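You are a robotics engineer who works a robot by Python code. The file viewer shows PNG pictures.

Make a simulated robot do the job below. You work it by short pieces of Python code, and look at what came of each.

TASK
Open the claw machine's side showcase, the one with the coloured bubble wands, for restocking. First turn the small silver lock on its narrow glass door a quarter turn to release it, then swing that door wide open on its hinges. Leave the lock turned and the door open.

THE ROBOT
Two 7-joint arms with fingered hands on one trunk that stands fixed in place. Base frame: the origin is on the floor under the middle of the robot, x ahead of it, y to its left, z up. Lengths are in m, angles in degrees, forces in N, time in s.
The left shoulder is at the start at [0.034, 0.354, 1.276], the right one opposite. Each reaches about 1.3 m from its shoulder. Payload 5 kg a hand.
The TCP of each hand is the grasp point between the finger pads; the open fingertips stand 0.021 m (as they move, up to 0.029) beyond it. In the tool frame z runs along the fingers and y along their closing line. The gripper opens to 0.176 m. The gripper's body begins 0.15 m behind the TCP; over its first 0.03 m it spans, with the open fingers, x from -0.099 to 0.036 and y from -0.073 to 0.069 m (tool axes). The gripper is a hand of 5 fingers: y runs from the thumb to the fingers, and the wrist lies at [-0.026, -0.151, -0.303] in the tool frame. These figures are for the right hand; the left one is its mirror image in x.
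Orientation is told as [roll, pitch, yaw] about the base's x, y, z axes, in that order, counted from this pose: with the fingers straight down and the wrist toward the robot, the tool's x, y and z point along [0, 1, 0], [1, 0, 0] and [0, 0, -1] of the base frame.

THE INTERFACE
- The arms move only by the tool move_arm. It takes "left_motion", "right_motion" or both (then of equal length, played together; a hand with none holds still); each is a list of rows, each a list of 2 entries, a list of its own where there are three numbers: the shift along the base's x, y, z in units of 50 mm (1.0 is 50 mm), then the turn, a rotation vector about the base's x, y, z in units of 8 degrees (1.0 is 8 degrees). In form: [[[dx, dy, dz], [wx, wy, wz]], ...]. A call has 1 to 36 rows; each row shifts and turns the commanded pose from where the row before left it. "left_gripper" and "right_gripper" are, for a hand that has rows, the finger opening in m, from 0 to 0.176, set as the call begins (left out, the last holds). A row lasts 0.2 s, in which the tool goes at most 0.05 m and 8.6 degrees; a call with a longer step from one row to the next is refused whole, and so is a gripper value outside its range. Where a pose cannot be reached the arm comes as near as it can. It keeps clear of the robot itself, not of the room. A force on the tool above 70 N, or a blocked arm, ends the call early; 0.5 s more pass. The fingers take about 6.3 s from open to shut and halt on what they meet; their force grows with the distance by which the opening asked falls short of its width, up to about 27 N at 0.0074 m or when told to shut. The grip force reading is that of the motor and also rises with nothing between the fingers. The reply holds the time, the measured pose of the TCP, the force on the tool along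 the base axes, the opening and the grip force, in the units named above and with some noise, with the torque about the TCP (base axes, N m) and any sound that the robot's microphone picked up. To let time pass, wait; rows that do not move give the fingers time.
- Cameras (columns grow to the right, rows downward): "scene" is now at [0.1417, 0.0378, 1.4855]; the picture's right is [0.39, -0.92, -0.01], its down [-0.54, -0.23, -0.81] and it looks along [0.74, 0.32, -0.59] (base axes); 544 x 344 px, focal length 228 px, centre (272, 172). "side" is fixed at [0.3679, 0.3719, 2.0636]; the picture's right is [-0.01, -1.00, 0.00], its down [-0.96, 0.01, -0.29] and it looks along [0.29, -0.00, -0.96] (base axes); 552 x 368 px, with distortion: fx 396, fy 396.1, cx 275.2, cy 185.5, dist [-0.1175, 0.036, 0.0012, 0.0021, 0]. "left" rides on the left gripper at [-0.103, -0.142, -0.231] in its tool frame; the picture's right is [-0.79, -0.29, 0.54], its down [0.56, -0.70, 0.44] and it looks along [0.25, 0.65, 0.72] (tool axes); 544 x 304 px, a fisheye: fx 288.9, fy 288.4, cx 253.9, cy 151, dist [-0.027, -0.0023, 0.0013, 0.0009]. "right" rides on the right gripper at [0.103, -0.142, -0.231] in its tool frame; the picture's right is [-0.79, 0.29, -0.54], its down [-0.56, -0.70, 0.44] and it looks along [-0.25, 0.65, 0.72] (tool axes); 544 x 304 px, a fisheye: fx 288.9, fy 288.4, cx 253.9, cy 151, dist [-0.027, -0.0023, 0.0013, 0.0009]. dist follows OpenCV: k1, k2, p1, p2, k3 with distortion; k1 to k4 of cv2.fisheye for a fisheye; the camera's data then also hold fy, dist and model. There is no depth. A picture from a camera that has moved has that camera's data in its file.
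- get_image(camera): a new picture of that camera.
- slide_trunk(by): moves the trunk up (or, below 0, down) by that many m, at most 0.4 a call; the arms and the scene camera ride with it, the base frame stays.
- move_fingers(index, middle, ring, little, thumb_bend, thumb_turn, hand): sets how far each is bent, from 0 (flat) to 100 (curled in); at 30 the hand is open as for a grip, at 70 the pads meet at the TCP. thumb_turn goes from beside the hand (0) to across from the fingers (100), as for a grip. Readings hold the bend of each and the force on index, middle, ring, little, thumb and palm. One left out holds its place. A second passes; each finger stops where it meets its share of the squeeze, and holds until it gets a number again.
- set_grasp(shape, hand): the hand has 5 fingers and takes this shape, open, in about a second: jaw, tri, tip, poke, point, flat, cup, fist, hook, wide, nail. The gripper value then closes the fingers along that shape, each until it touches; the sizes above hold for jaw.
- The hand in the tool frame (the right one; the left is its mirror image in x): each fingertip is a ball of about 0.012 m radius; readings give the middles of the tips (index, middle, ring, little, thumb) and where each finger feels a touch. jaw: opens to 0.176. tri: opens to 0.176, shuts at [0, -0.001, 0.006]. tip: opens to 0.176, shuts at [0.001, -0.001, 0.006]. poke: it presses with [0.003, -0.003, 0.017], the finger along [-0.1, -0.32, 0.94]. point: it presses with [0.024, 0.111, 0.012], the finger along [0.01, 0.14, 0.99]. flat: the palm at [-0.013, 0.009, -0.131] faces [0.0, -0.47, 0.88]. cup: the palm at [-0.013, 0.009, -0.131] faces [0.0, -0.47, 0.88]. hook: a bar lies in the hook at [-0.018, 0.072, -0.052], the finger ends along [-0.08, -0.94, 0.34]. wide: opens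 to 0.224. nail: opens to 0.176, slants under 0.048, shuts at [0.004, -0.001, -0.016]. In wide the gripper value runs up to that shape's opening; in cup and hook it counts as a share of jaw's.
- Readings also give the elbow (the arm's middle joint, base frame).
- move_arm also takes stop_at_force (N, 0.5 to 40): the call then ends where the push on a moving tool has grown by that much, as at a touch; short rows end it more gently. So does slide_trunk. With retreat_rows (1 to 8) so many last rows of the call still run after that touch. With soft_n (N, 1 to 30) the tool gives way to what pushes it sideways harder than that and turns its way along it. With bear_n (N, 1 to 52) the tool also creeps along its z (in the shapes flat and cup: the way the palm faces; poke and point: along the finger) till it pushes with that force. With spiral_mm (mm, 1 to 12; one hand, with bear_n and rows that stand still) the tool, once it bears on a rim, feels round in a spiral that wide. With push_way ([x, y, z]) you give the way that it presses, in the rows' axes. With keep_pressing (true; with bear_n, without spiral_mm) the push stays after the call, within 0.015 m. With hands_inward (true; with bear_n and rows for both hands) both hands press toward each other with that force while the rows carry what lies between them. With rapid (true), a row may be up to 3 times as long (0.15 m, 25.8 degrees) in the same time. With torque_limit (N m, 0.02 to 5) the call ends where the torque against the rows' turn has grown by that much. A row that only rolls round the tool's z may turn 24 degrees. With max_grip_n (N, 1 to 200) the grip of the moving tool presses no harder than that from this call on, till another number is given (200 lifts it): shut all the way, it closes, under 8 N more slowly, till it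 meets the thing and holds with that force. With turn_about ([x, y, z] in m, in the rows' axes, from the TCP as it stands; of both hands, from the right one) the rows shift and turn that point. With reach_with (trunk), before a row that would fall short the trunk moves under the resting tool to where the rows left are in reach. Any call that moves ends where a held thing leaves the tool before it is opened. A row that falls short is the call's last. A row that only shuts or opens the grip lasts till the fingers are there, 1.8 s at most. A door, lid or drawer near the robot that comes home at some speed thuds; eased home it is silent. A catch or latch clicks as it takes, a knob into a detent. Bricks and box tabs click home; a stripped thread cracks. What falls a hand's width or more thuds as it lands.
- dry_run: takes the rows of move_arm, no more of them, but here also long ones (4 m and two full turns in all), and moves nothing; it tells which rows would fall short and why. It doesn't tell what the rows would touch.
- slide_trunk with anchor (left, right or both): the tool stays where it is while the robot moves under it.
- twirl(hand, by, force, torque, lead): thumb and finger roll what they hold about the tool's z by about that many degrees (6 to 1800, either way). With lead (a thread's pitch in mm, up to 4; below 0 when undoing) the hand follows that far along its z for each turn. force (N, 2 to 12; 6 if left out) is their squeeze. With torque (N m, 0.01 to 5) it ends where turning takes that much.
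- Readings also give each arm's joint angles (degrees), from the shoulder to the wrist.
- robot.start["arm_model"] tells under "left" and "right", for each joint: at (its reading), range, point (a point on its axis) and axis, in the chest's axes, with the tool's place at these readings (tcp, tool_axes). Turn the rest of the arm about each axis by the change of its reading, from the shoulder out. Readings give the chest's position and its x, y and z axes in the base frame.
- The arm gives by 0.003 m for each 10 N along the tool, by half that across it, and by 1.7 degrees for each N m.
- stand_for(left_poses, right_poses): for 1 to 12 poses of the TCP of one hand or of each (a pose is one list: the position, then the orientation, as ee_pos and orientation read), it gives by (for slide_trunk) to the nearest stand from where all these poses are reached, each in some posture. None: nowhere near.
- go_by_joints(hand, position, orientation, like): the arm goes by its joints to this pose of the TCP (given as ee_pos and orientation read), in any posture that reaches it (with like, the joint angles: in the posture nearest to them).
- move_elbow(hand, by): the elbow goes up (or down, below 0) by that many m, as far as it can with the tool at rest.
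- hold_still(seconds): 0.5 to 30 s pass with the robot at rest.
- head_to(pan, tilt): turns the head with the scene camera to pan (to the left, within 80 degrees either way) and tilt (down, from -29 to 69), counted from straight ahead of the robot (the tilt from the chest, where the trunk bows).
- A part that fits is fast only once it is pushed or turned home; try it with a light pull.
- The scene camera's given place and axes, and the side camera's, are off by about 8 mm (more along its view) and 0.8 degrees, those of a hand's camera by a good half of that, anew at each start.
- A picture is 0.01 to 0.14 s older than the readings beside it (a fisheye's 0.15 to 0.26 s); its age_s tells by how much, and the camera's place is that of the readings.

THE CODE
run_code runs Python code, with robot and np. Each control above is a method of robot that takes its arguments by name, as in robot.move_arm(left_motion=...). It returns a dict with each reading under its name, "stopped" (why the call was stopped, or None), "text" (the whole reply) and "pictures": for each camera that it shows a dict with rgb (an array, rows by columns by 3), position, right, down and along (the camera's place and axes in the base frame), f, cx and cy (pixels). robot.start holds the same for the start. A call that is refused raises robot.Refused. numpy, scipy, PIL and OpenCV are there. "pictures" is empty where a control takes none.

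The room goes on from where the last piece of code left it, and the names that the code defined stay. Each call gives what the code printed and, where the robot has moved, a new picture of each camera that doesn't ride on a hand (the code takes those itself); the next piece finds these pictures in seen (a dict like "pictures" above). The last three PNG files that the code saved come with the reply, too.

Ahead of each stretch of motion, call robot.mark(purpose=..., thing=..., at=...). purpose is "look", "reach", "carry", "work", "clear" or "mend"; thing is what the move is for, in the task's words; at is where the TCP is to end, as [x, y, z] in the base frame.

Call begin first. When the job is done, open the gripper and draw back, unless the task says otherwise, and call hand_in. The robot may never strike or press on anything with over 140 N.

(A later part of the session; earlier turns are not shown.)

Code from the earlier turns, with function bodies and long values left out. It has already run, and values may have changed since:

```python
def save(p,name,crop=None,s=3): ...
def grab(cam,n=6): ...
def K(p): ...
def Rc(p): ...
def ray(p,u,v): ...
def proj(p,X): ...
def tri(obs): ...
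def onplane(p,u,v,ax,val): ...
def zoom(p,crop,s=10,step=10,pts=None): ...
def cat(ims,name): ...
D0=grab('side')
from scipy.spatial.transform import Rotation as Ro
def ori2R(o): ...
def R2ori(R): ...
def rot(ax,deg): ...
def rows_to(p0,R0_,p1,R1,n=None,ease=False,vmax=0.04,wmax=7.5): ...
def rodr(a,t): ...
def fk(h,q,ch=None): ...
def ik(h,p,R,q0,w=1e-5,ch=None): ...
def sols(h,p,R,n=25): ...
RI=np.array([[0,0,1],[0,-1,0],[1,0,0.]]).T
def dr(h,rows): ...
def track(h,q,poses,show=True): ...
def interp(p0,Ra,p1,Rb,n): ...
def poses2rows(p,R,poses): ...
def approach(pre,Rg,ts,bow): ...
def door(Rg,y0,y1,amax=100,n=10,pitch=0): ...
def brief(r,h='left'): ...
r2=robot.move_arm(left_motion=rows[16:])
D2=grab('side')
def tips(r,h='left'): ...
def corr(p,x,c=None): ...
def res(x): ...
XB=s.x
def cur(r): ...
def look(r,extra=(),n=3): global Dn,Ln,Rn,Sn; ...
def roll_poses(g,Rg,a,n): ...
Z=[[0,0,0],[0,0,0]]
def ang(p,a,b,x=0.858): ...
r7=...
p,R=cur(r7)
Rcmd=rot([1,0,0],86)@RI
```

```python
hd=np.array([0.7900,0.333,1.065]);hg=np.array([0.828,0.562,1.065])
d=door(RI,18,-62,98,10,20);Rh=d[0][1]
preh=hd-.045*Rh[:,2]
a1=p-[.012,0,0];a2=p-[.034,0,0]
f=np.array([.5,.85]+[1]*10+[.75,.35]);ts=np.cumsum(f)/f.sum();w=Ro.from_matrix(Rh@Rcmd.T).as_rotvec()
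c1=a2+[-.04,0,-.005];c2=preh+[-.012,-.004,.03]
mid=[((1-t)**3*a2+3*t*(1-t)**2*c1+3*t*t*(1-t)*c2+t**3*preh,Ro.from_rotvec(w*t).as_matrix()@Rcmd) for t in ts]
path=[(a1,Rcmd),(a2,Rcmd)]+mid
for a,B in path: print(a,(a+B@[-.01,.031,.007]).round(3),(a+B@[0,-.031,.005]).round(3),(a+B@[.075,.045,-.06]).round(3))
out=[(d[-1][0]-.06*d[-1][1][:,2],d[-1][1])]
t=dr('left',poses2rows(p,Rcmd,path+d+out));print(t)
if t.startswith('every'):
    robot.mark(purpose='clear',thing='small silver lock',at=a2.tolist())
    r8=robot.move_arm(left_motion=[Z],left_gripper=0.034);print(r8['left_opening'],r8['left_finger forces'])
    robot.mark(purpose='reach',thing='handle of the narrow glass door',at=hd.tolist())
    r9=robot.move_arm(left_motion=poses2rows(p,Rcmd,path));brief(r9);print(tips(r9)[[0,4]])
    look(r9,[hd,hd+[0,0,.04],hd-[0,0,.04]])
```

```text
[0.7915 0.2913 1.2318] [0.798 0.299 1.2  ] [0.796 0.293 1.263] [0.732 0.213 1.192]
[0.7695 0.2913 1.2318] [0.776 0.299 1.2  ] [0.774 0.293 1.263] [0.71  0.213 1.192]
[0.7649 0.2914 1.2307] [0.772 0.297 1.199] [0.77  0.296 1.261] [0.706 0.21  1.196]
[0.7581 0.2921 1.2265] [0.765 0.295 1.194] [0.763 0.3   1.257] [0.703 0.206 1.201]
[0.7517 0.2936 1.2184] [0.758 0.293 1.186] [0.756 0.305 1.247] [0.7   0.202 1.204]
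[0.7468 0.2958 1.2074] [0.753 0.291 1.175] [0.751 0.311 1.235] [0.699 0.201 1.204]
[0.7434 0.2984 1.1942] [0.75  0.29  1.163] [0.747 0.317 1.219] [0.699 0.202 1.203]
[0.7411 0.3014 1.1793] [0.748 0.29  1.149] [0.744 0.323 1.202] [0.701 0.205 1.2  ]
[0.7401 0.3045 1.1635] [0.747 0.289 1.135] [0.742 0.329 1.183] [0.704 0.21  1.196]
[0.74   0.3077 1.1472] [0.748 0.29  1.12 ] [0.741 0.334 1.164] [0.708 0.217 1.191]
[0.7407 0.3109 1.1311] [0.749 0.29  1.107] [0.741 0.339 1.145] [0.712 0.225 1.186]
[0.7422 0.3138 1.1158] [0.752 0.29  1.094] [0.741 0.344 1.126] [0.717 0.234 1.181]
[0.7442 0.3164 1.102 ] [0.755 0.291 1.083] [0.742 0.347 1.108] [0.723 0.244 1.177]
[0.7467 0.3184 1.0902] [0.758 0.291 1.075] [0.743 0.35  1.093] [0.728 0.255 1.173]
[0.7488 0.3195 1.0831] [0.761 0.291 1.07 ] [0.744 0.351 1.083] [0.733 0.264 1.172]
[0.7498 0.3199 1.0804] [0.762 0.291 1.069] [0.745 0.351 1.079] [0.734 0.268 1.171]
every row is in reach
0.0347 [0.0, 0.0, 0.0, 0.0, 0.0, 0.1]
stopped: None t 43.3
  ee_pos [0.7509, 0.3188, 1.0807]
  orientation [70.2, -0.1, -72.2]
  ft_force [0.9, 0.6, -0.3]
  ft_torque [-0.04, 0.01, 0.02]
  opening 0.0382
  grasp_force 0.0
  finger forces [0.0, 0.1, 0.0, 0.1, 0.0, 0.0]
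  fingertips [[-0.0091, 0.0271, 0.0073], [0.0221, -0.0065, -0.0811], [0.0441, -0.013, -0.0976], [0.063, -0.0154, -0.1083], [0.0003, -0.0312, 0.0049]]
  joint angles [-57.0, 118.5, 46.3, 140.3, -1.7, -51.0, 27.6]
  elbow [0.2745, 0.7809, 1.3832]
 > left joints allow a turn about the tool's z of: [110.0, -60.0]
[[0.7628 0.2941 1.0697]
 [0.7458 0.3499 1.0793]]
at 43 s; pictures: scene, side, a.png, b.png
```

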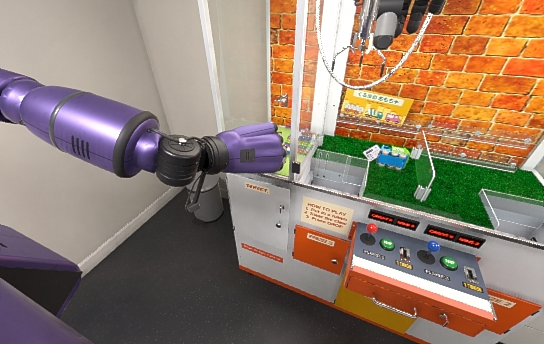

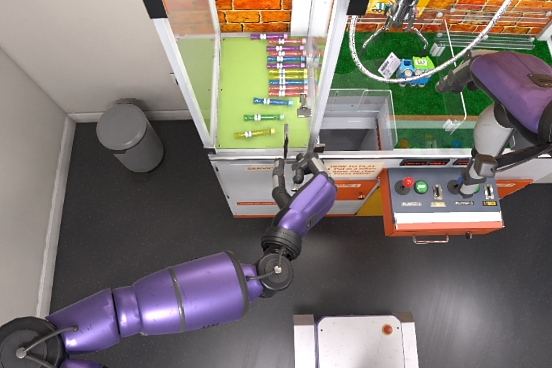

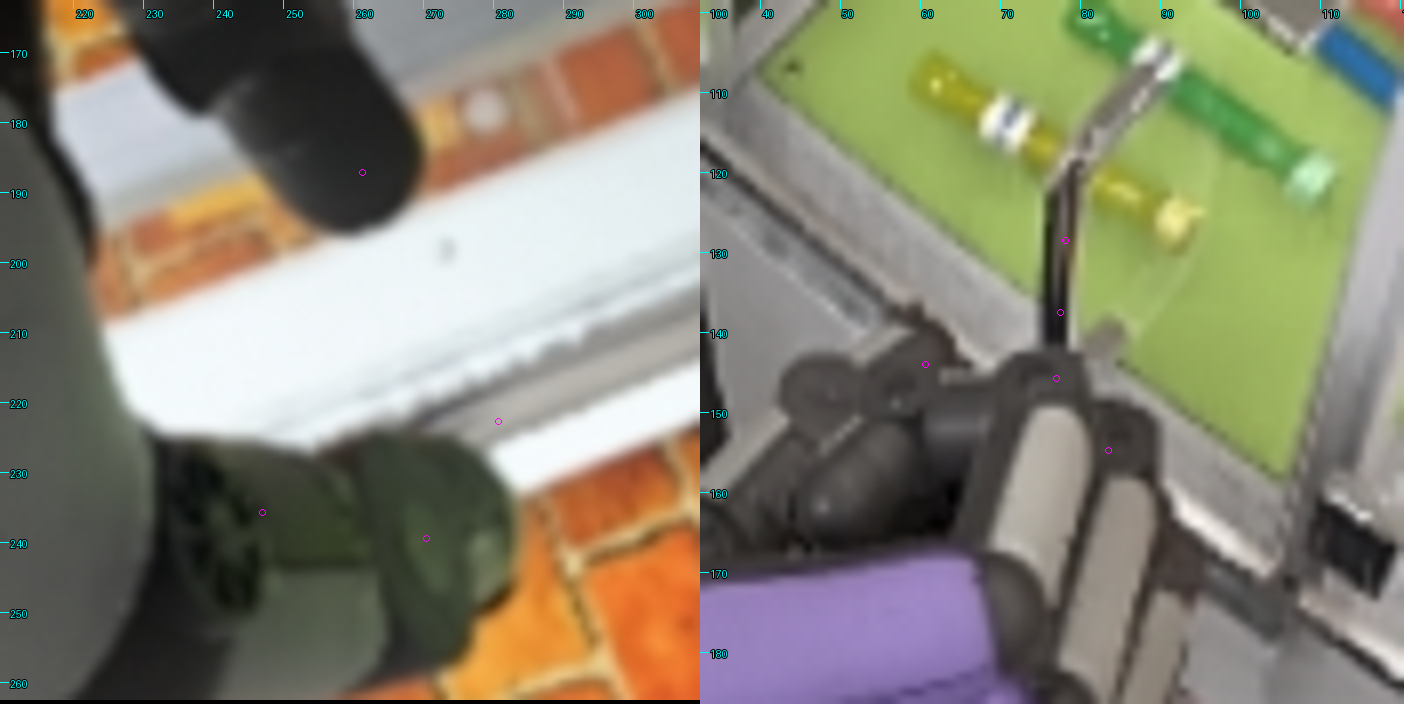

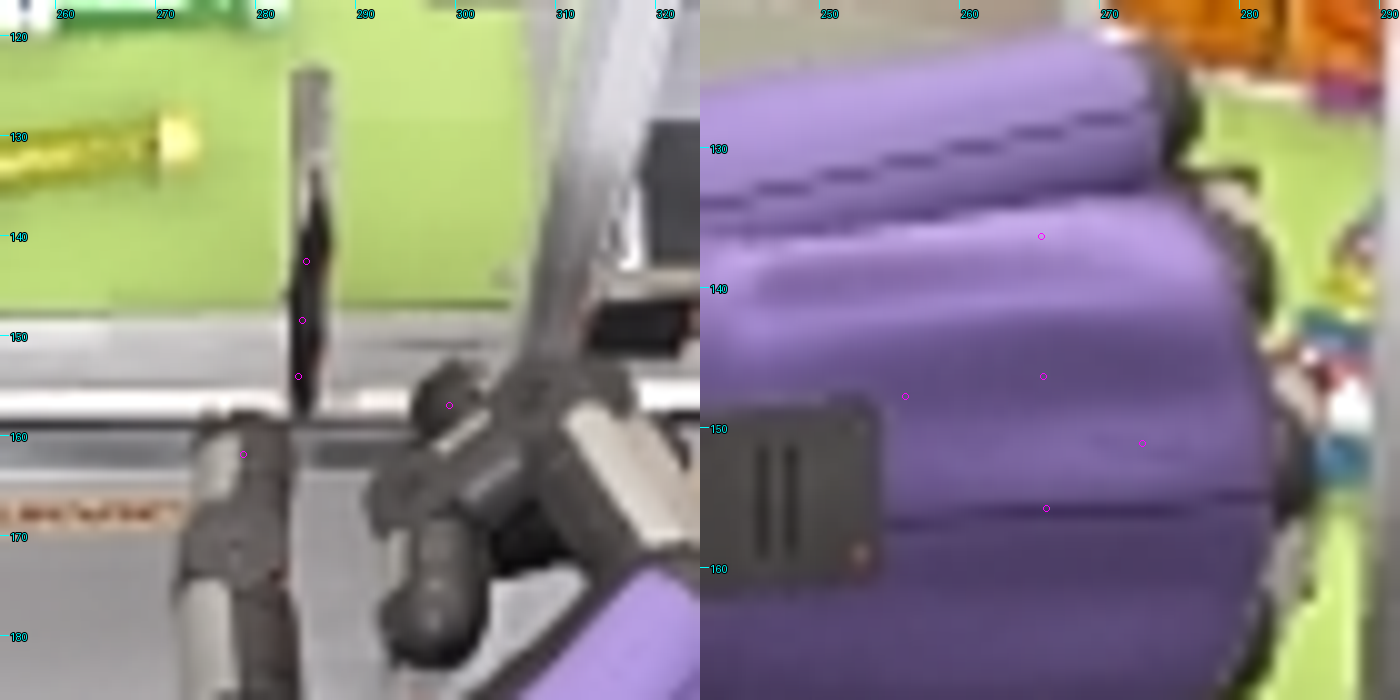

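```python
L9=Ln
g=np.array([0.7905,0.3325,1.065])
r10=robot.move_arm(left_motion=rows_to(preh,Rh,g,Rh,4),stop_at_force=5);print(r10['stopped'],r10['left_ee_pos'],r10['left_ft_force'],r10['left_finger forces'])
if r10['stopped'] is None:
    r11=robot.move_arm(left_motion=[Z],left_gripper=0.0);brief(r11);print(tips(r11)[[0,4]])
    look(r11,[hd])
save(L9,'c.png',None,2)
```

```text
None [0.792, 0.3307, 1.066] [-0.3, 0.1, 0.3] [0.1, 0.0, 0.1, 0.0, 0.1, 0.0]
stopped: None t 47.7
  ee_pos [0.7914, 0.3344, 1.0645]
  orientation [70.0, -0.1, -71.8]
  ft_force [-2.3, 9.4, -0.4]
  ft_torque [-0.08, 0.01, -0.02]
  opening 0.0268
  grasp_force 27.3
  finger forces [9.9, 0.0, 0.0, 0.0, 19.7, 0.0]
  fingertips [[-0.0078, 0.0179, 0.0027], [0.0192, -0.0082, -0.0975], [0.0428, -0.0118, -0.1101], [0.0643, -0.0126, -0.1194], [0.0019, -0.0137, 0.002]]
  joint angles [-53.8, 122.2, 39.8, 134.6, -6.5, -47.1, 34.9]
  elbow [0.2897, 0.7616, 1.4081]
 > left_mean force: [-0.55, 3.43, 0.14]
 > left_touch: [[-0.0078, 0.0092, 0.0046], -, -, -, [-0.0002, -0.0025, 0.0016]]
 > right_mean force: [0.01, 0.06, 0.18]
 > left joints allow a turn about the tool's z of: [40.0, -60.0]
[[0.7969 0.3173 1.0563]
 [0.7895 0.3482 1.0656]]
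at 48 s; pictures: scene, side, a.png, b.png, c.png
```

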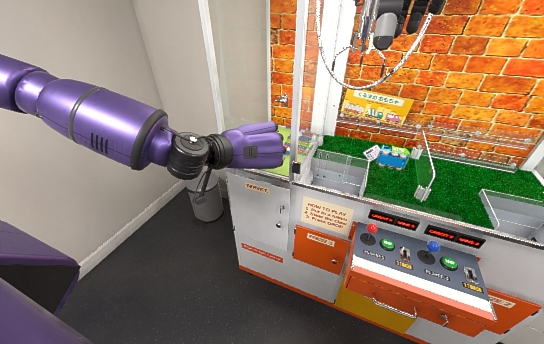

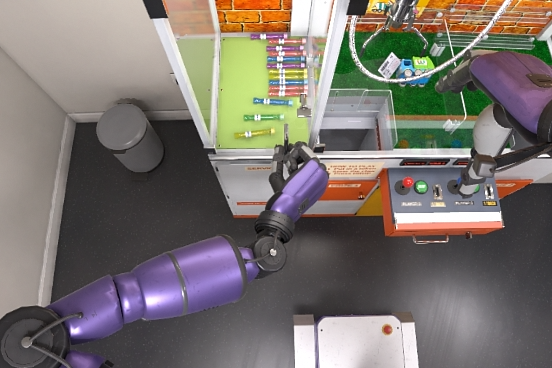

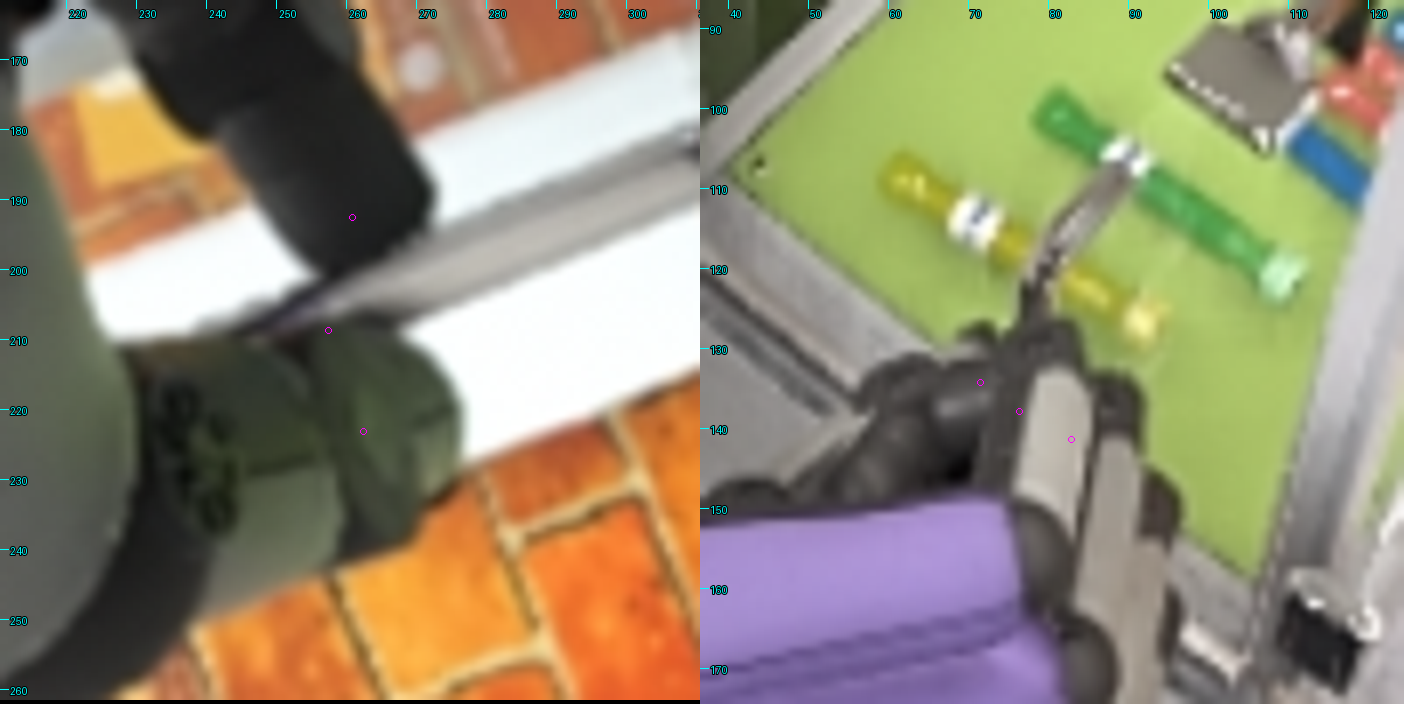

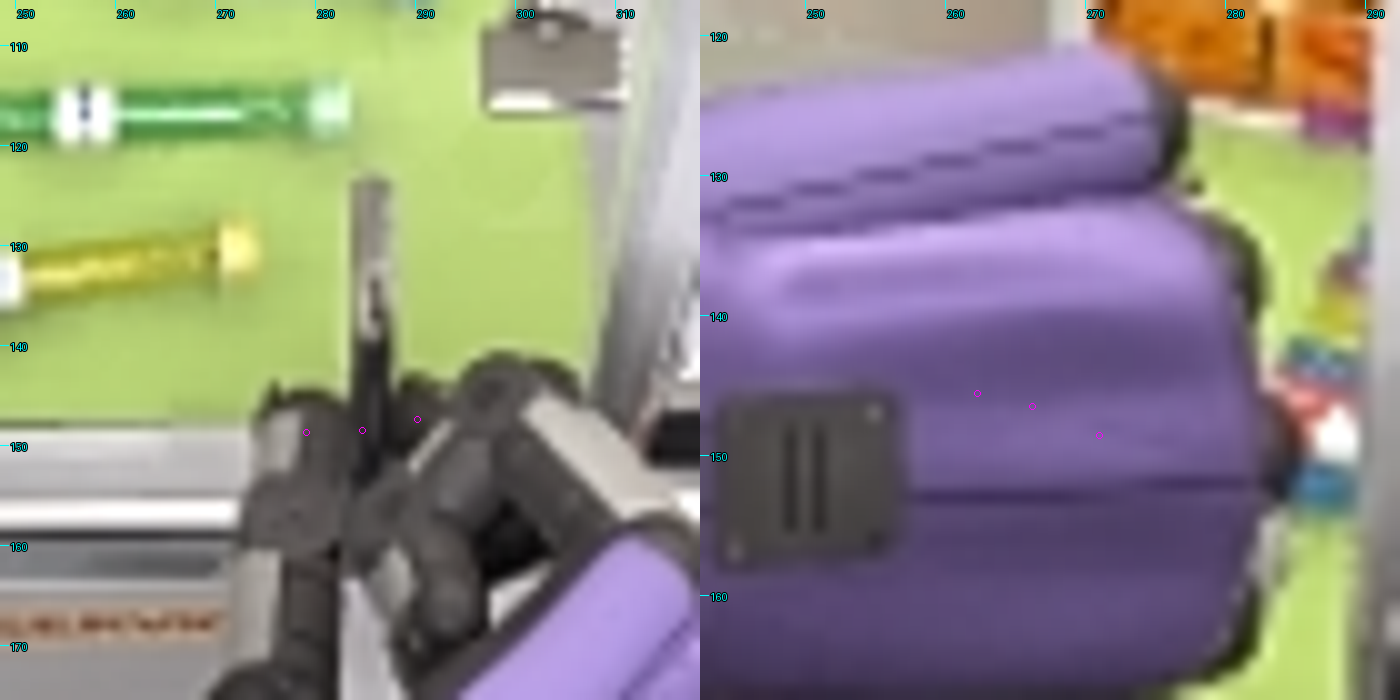

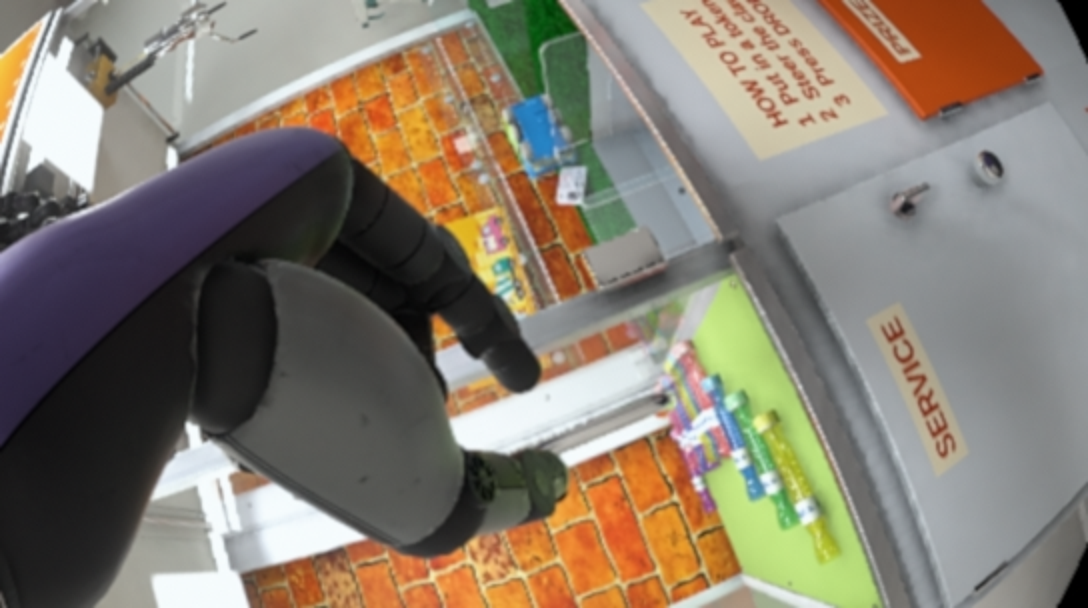

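```python
def arc(pa,Ra,hg,deg,yaw,f):
    ts=np.cumsum(f)/np.sum(f)
    return [(hg+rot([0,0,1],-deg*t)@(pa-hg),rot([0,0,1],yaw*t)@Ra) for t in ts]
pA,RA=cur(r11)
hg=np.array([0.828,0.560,pA[2]])
robot.mark(purpose='work',thing='narrow glass door',at=(hg+rot([0,0,1],-97)@(pA-hg)).tolist())
path=arc(pA,RA,hg,35,-29,np.array([.3,.5,.7]+[1]*9+[.6]))
r12=robot.move_arm(left_motion=poses2rows(pA,RA,path),soft_n=8);brief(r12);print(path[-1][0],R2ori(path[-1][1]),tips(r12)[[0,4]])
look(r12)
```

```text
stopped: stopped in row 13 (left hand): the held thing left the tool; the commanded pose is now the measured one t 50.9
  ee_pos [0.6649, 0.3816, 1.0157]
  orientation [66.4, -0.3, -102.4]
  ft_force [1.7, 1.3, -0.2]
  ft_torque [-0.12, 0.02, -0.13]
  opening 0.011
  grasp_force 0.2
  finger forces [0.1, 0.0, 0.1, 0.0, 0.1, 0.0]
  fingertips [[-0.0011, 0.0249, 0.0067], [0.0148, -0.0083, -0.0822], [0.0434, -0.0128, -0.097], [0.0632, -0.013, -0.1077], [-0.0002, -0.0101, 0.0053]]
  joint angles [0.5, 96.1, -16.5, 131.7, -8.3, 8.8, 11.1]
  elbow [0.0722, 0.8519, 1.3133]
 > left joints allow a turn about the tool's z of: [60.0, 0.0]
 > stopped in row 13 (left hand): the held thing left the tool; the commanded pose is now the measured one
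[0.6686 0.3962 1.0645] [  70.    -0.1 -100.8] [[0.6651 0.356  1.0121]
 [0.6717 0.3904 1.0133]]
at 51 s; pictures: scene, side, a.png, b.png
```

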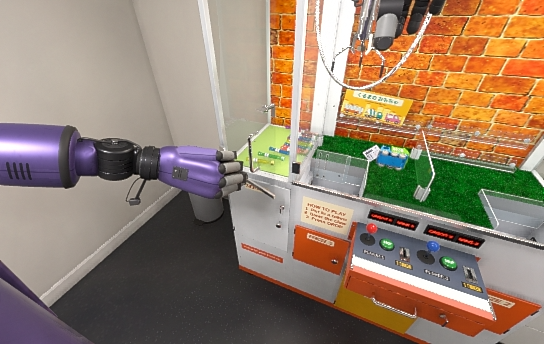

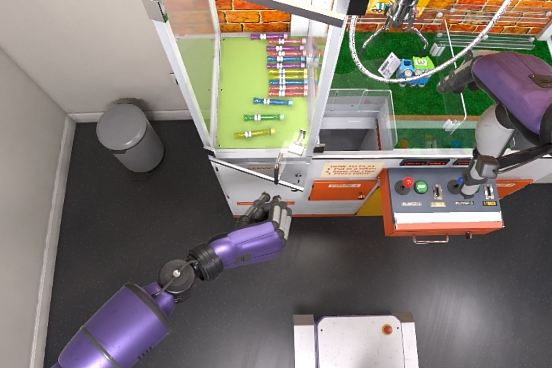

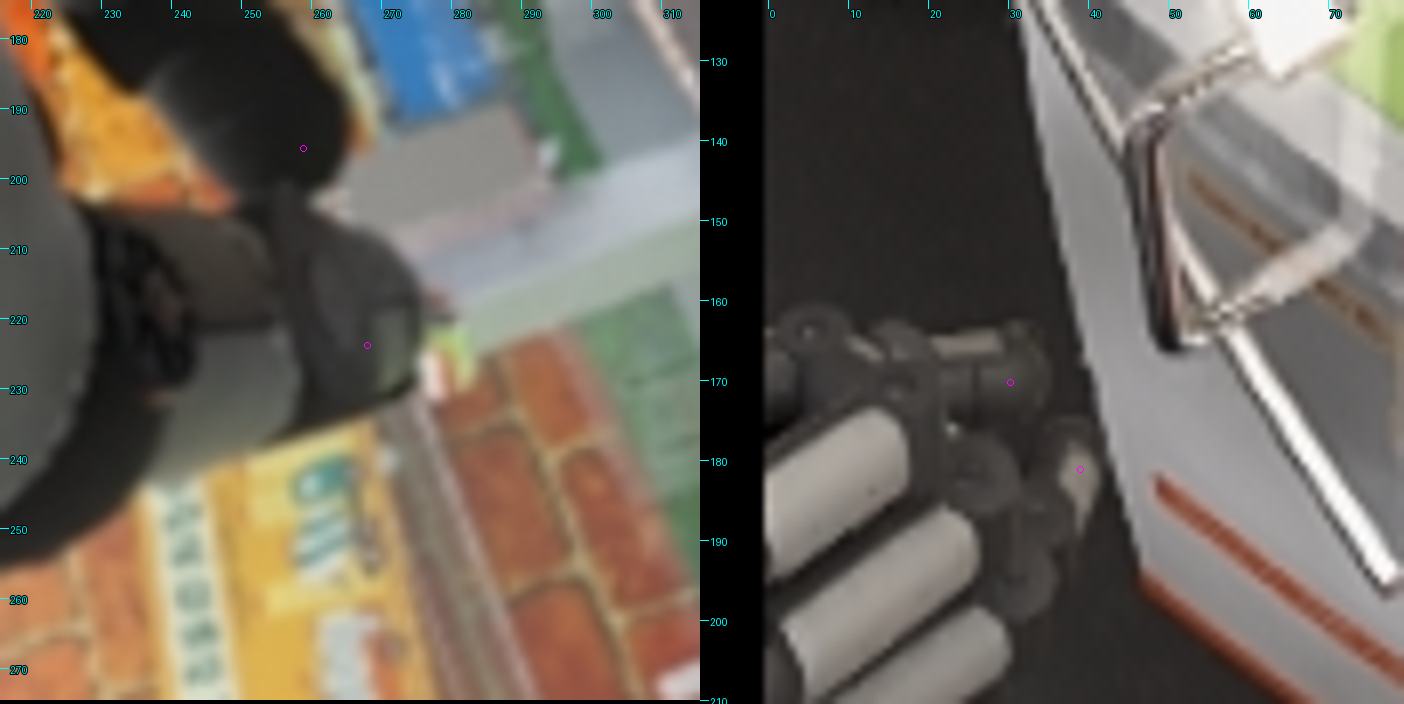

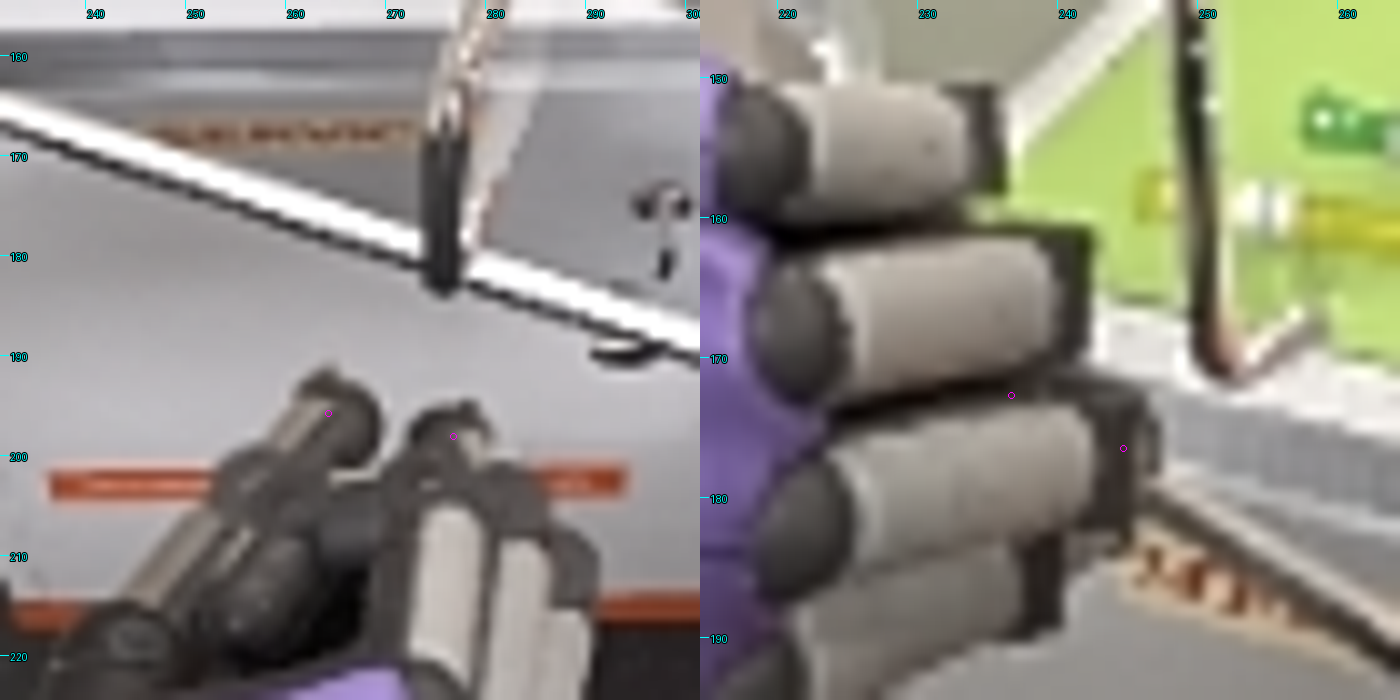

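```python
print(r12['text'])
cat([zoom(Dn,(195,115,315,200),8,10)],'a.png')
cat([zoom(Sn,(230,95,290,205),8,10),zoom(Rn,(20,90,110,205),8,10)],'b.png')
cat([zoom(Ln,(0,0,544,304),2,50),zoom(Dn,(135,0,185,40),7,10),zoom(D0,(135,0,185,40),7,10)],'c.png')
```

```text
time_s: 50.9
left_ee_pos: [0.6649, 0.3816, 1.0157]
left_orientation: [66.4, -0.3, -102.4]
left_ft_force: [1.7, 1.3, -0.2]
left_ft_torque: [-0.12, 0.02, -0.13]
left_opening: 0.011
left_grasp_force: 0.2
left_shape: tip
left_bend: [64.0, 93.0, 95.0, 96.0, 70.0, 100.0]
left_finger forces: [0.1, 0.0, 0.1, 0.0, 0.1, 0.0]
left_fingertips: [[-0.0011, 0.0249, 0.0067], [0.0148, -0.0083, -0.0822], [0.0434, -0.0128, -0.097], [0.0632, -0.013, -0.1077], [-0.0002, -0.0101, 0.0053]]
left_joint angles: [0.5, 96.1, -16.5, 131.7, -8.3, 8.8, 11.1]
left_elbow: [0.0722, 0.8519, 1.3133]
right_ee_pos: [0.6653, 0.0396, 1.4321]
right_orientation: [0.1, 0.1, -0.1]
right_ft_force: [1.7, 0.7, -1.2]
right_ft_torque: [-0.18, 0.43, 0.04]
right_opening: 0.1758
right_grasp_force: 0.0
right_shape: jaw
right_bend: [30.0, 30.0, 30.0, 30.0, 30.0, 97.0]
right_finger forces: [0.0, 0.1, 0.1, 0.1, 0.0, 0.1]
right_fingertips: [[0.0112, 0.1003, 0.0058], [-0.0193, 0.1001, 0.0071], [-0.0482, 0.1012, 0.0002], [-0.0749, 0.0983, -0.0325], [-0.0001, -0.1013, 0.0039]]
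right_joint angles: [128.1, 10.8, -75.7, 87.1, -93.6, 103.6, -104.5]
right_elbow: [0.4343, -0.4123, 1.5706]
left joints allow a turn about the tool's z of: [60.0, 0.0]
trunk travel left (down, up): [-0.434, 0.367]
chest position: [0.0327, 0.0017, 1.2776]
chest axes: [[0.9976, -0.0001, -0.0693], [0.0, 1.0, -0.0015], [0.0693, 0.0015, 0.9976]]
head pan, tilt: [23.0, 35.3]
stopped in row 13 (left hand): the held thing left the tool; the commanded pose is now the measured one
at 51 s; pictures: a.png, b.png, c.png
```

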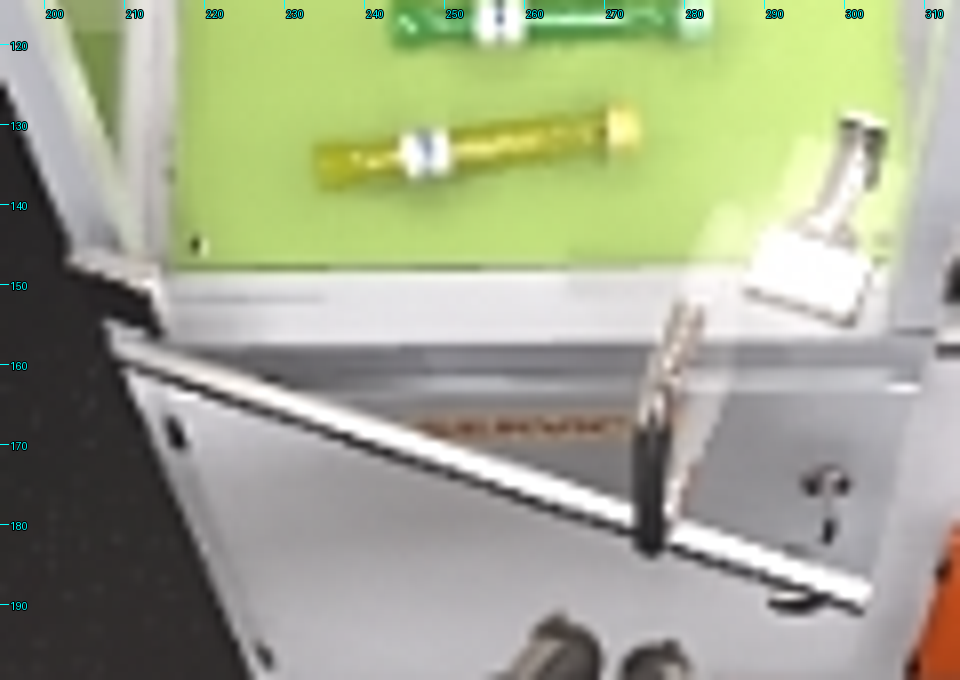

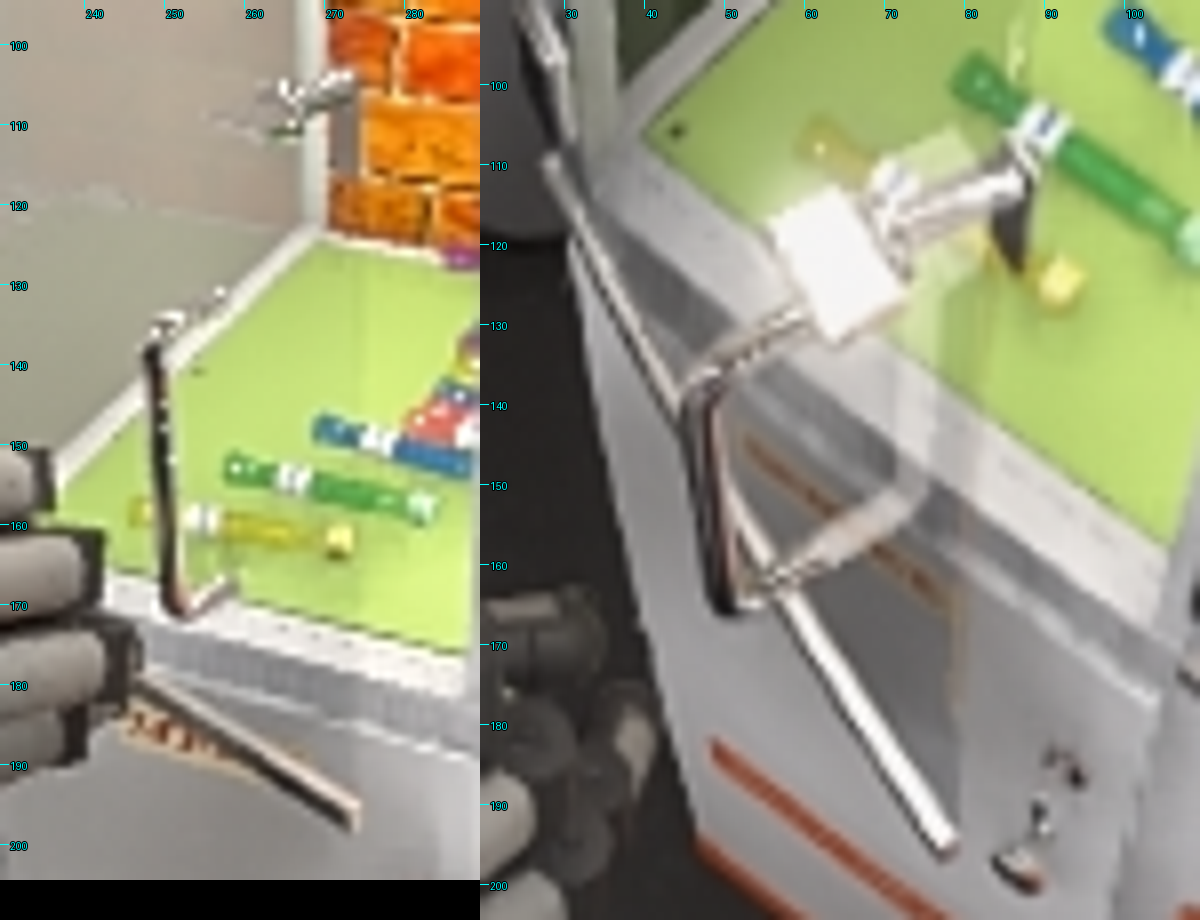

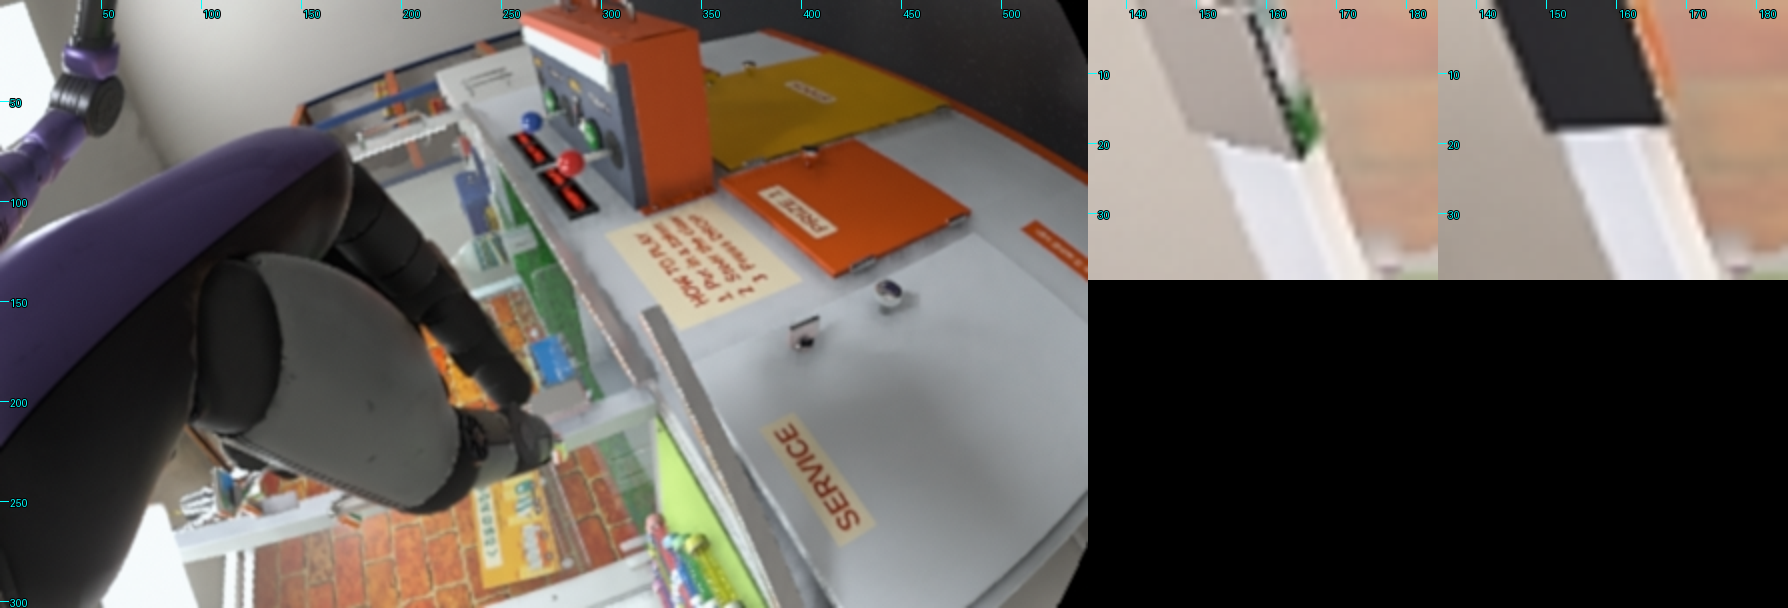

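```python
r13=robot.hold_still(seconds=0.5);brief(r13)
ht=tri([(Sn,248.7,136),(Dn,276.3,164.5),(Rn,47.3,138.5)]);hb=tri([(Sn,250.7,171),(Dn,275.7,183.5),(Rn,50.3,166)])
print(ht,hb)
end=tri([(Sn,273,196.5),(Dn,302.7,189.5),(Rn,78,195.5),(Ln,325,154)]);print(end)
zr=end[0][2]
D0c=corr(D0,XB,1)
a0,b0=onplane(D0c,208,157.3,2,zr),onplane(D0c,306.5,156.3,2,zr);a1,b1=onplane(Dn,208.5,157.5,2,zr),onplane(Dn,303,188.7,2,zr)
print(a0,b0,a1,b1)
an=lambda a,b:np.degrees(np.arctan2(-(b-a)[0],-(b-a)[1]))
print(an(a0,b0),an(a1,b1));th=an(a1,b1)-an(a0,b0)
def centre(P0,P1,th):
    R=rot([0,0,1],-th)[:2,:2];return np.linalg.solve(np.eye(2)-R,P1[:2]-R@P0[:2])
print(centre(np.array([.791,.3333]),ht[0],th),centre(np.array([.7888,.3328]),hb[0],th),centre(b0,b1,th))
u0=onplane(D0c,149.7,18.3,0,.8245);u1=onplane(D0c,167,17.3,2,u0[2]);v0=onplane(Dn,148.7,18,2,u0[2]);v1=onplane(Dn,165,22.5,2,u0[2])
print(u0,u1,v0,v1,centre(u0,v0,th),centre(u1,v1,th))
```

```text
stopped: None t 51.7
  ee_pos [0.6622, 0.3805, 1.017]
  orientation [66.2, -0.2, -102.7]
  ft_force [-0.4, 0.6, -0.2]
  ft_torque [-0.02, 0.02, -0.01]
  opening 0.0002
  grasp_force 8.6
  finger forces [0.0, 0.1, 0.0, 0.0, 0.0, 0.0]
  fingertips [[-0.0025, 0.0131, 0.0079], [0.0161, -0.0065, -0.0823], [0.0437, -0.0118, -0.0958], [0.0632, -0.013, -0.1077], [-0.0005, -0.0118, 0.0055]]
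  joint angles [0.1, 96.5, -16.0, 131.5, -8.1, 9.6, 11.6]
  elbow [0.0714, 0.8491, 1.3196]
 > left_mean force: [0.37, 0.47, 0.17]
 > right_mean force: [0.26, 0.53, -0.42]
(array([0.7155, 0.3576, 1.1388]), [[0.3, 0.1], [0.0, 0.3], [-0.2, -0.4]]) (array([0.7129, 0.3589, 1.0021]), [[-0.0, -0.1], [-0.2, -0.8], [-0.3, 0.9]])
(array([0.7213, 0.2754, 0.9038]), [[0.3, -0.3], [-0.1, 0.2], [-0.1, 1.8], [0.4, 3.1]])
[0.8323 0.5695 0.9038] [0.8311 0.259  0.9038] [0.8316 0.5679 0.9038] [0.7246 0.274  0.9038]
0.23754704615355413 20.02198281421129
[0.823 0.562] [0.8257 0.5636] [0.8209 0.5719]
[0.8245 0.5675 1.5446] [0.8252 0.5385 1.5446] [0.8252 0.5692 1.5446] [0.8145 0.5409 1.5446] [0.8299 0.5663] [0.8265 0.5702]
at 52 s; pictures: scene, side
```

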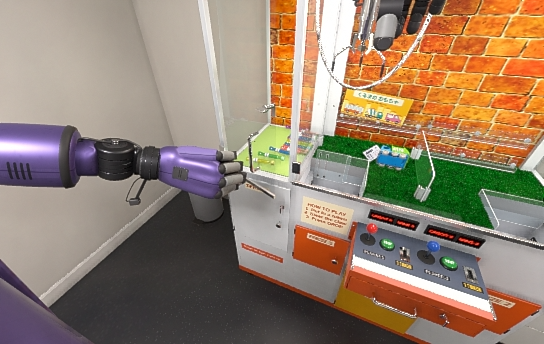

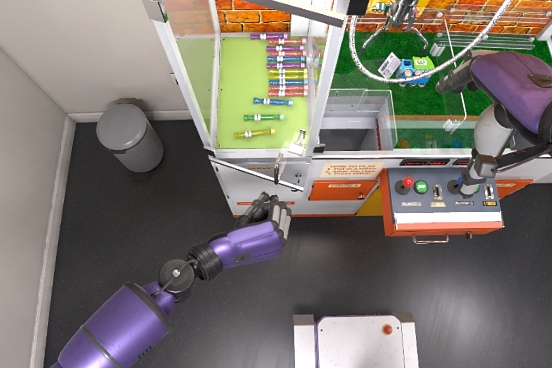

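```python
p,R=cur(r13)
hg=np.array([0.827,0.567,1.06]);bar=np.array([0.7143,0.3583,1.06])
def plan(y0,y1,pitch,amax=76,n=10):
    Rg=rot([0,0,1],y0)@rot([0,1,0],pitch)@RI
    P=[]
    for t in np.arange(n+1)/n:
        yw=y0+(y1-y0)*t;b=hg+rot([0,0,1],-amax*t)@(bar-hg)
        P.append((b+rot([0,0,1],yw)@[0.009,0,0],rot([0,0,1],yw-y0)@Rg))
    return P
for y0,y1,pitch in ((-13,-62,23),(-20,-62,23),(-13,-65,32)):
    P=plan(y0,y1,pitch);print(y0,y1,pitch)
    pa=interp(p,R,*P[0],3)+P[1:]+[(P[-1][0]-.06*P[-1][1][:,2],P[-1][1])]
    track('left',r13['left_joint angles'],pa)
    print(dr('left',poses2rows(p,R,pa))[:150])
```

```text
-13 -62 23
    [-17.  98.   3. 130.  -5.   9.  11.] 0.0003 [0.11 0.85 1.33]
    [-28. 100.  15. 129.  -2.   8.  10.] 0.0002 [0.13 0.84 1.34]
    [-34. 103.  23. 127.   1.   8.   9.] 0.0001 [0.15 0.84 1.35]
    [-20. 100.   9. 126.  -4.  17.  12.] 0.0002 [0.12 0.84 1.35]
    [ -5. 100.  -7. 124.  -3.  27.   8.] 0.0002 [0.1  0.85 1.35]
    [  3. 102. -17. 121.   0.  36.   3.] 0.0001 [0.09 0.84 1.37]
    [  6. 104. -21. 117.   1.  46.  -1.] 0.0 [0.08 0.84 1.38]
    [  6. 104. -23. 112.   0.  55.  -2.] 0.0 [0.08 0.84 1.38]
    [  5. 103. -21. 106.  -2.  65.  -3.] 0.0001 [0.08 0.84 1.38]
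    [  0. 101. -15. 100.  -6.  74.  -2.] 0.0001 [0.09 0.85 1.36]
    [-13. 102.  -4.  93.  -6.  83.  -5.] 0.0002 [0.12 0.84 1.36]
    [-26. 107.   4.  85.  -2.  91. -12.] 0.0002 [0.16 0.83 1.38]
    [-37. 111.   9.  76.  -0. 100. -18.] 0.0002 [0.2  0.82 1.39]
    [-31. 109.   6.  73.  -3. 106. -17.] 0.0 [0.18 0.83 1.39]
every row is in reach
-20 -62 23
    [-19.  98.   4. 129.  -4.  12.  10.] 0.0003 [0.11 0.85 1.33]
    [-29. 101.  16. 125.   0.  16.   6.] 0.0001 [0.14 0.84 1.35]
    [-35. 105.  22. 122.   4.  19.   4.] 0.0001 [0.16 0.83 1.36]
    [-26. 102.  14. 121.  -2.  27.   8.] 0.0001 [0.14 0.84 1.35]
    [-14. 100.   3. 119.  -6.  35.   9.] 0.0002 [0.11 0.85 1.34]
    [ -4. 101.  -8. 117.  -4.  43.   5.] 0.0002 [0.1  0.85 1.35]
    [  0. 102. -14. 114.  -3.  51.   1.] 0.0001 [0.09 0.84 1.37]
    [  1. 102. -16. 109.  -3.  59.  -1.] 0.0 [0.09 0.84 1.37]
    [ -0. 102. -15. 104.  -5.  68.  -2.] 0.0001 [0.09 0.85 1.36]
    [ -5. 100.  -9.  99.  -7.  76.  -2.] 0.0001 [0.1  0.85 1.35]
    [-17. 103.  -1.  92.  -5.  84.  -7.] 0.0002 [0.12 0.84 1.37]
    [-27. 107.   5.  85.  -3.  92. -12.] 0.0001 [0.16 0.83 1.38]
    [-37. 111.  10.  76.  -0. 100. -18.] 0.0001 [0.2  0.82 1.39]
    [-31. 109.   7.  73.  -3. 106. -17.] 0.0 [0.18 0.83 1.39]
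every row is in reach
-13 -65 32
    [-18. 102.   4. 130.  -4.   9.  14.] 0.0002 [0.12 0.84 1.36]
    [-24. 107.  11. 127.   0.  10.  16.] 0.0001 [0.15 0.83 1.4 ]
    [-26. 113.  15. 125.   3.  12.  19.] 0.0 [0.18 0.81 1.43]
    [-19. 111.   8. 124.   0.  20.  19.] 0.0001 [0.16 0.82 1.43]
    [-12. 109.   0. 122.  -2.  29.  17.] 0.0001 [0.13 0.83 1.42]
    [ -7. 108.  -6. 119.  -4.  39.  15.] 0.0001 [0.11 0.83 1.42]
    [ -3. 108. -10. 115.  -5.  48.  12.] 0.0 [0.11 0.83 1.41]
    [ -3. 107. -11. 111.  -6.  57.  10.] 0.0 [0.1  0.83 1.41]
    [ -5. 106.  -9. 105.  -7.  66.   7.] 0.0001 [0.11 0.83 1.4 ]
    [-10. 106.  -5.  99.  -8.  75.   4.] 0.0001 [0.12 0.83 1.4 ]
    [-18. 108.   1.  93.  -7.  84.  -1.] 0.0001 [0.14 0.83 1.41]
    [-27. 111.   6.  85.  -6.  92.  -7.] 0.0001 [0.18 0.82 1.41]
    [-36. 115.  10.  76.  -5. 100. -13.] 0.0001 [0.22 0.8  1.42]
    [-31. 114.   7.  73.  -7. 106. -13.] 0.0 [0.2  0.81 1.42]
every row is in reach
at 52 s; pictures: scene, side
```

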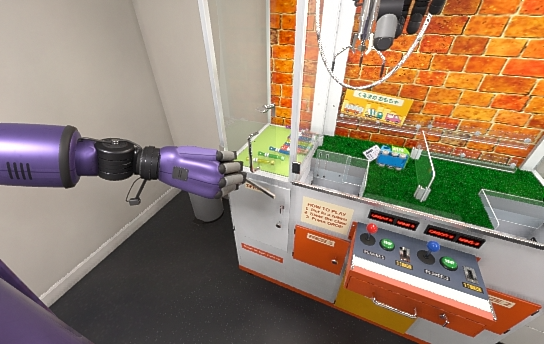

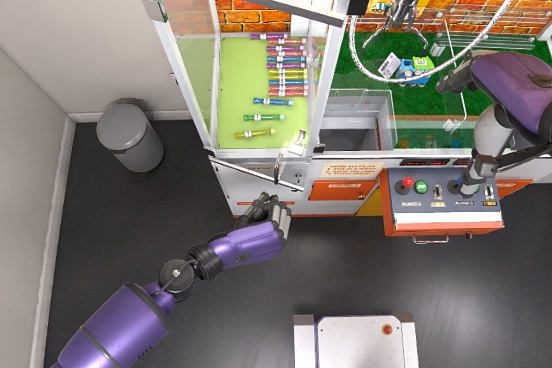

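```python
D2c=corr(D2,XB,1);p2,R2_=cur(r2)
for nm,uv,dz in (('lPIP',(321.3,157.3),.088),('lDIP',(304.3,160.5),.08),('rPIP',(328,157.5),.055)):
    print(nm,R2_.T@(onplane(D2c,*uv,2,p2[2]+dz)-p2))
hg[2]=bar[2]=1.072
P=plan(-17,-65,24,74);g,Rg=P[0]
fw=rot([0,0,1],-17)@[1,0,0]
pre2=g-.035*fw+[0,0,.002]
rowsA=rows_to(p,R,pre2,Rg,9,ease=True)
print(pre2,g,dr('left',rowsA+poses2rows(pre2,Rg,P+[(P[-1][0]-.06*P[-1][1][:,2],P[-1][1])]))[:150])
robot.mark(purpose='mend',thing='handle of the narrow glass door',at=g.tolist())
r14=robot.move_arm(left_motion=rowsA,left_gripper=0.034);brief(r14);print(tips(r14)[[0,4]])
look(r14,[bar,bar+[0,0,.04],bar-[0,0,.04]])
```

```text
lPIP [ 0.0883  0.0223 -0.0752]
lDIP [ 0.08   -0.0107 -0.0785]
rPIP [ 0.0555  0.0409 -0.0628]
[0.6894 0.3659 1.074 ] [0.7229 0.3557 1.072 ] every row is in reach
stopped: None t 54.0
  ee_pos [0.6882, 0.367, 1.0752]
  orientation [66.1, -0.5, -106.5]
  ft_force [-0.5, 0.2, -0.1]
  ft_torque [0.03, 0.0, 0.02]
  opening 0.0358
  grasp_force 0.0
  finger forces [0.0, 0.0, 0.1, 0.1, 0.0, 0.0]
  fingertips [[-0.0046, 0.0277, 0.007], [0.0199, -0.0057, -0.0815], [0.0444, -0.0122, -0.0969], [0.0632, -0.013, -0.1077], [0.0003, -0.0318, 0.0048]]
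  joint angles [-13.2, 101.6, 3.3, 128.1, -4.4, 15.4, 14.8]
  elbow [0.0977, 0.8416, 1.3611]
 > left joints allow a turn about the tool's z of: [70.0, -20.0]
[[0.6847 0.3391 1.0684]
 [0.7016 0.3962 1.0733]]
at 54 s; pictures: scene, side, a.png, b.png
```

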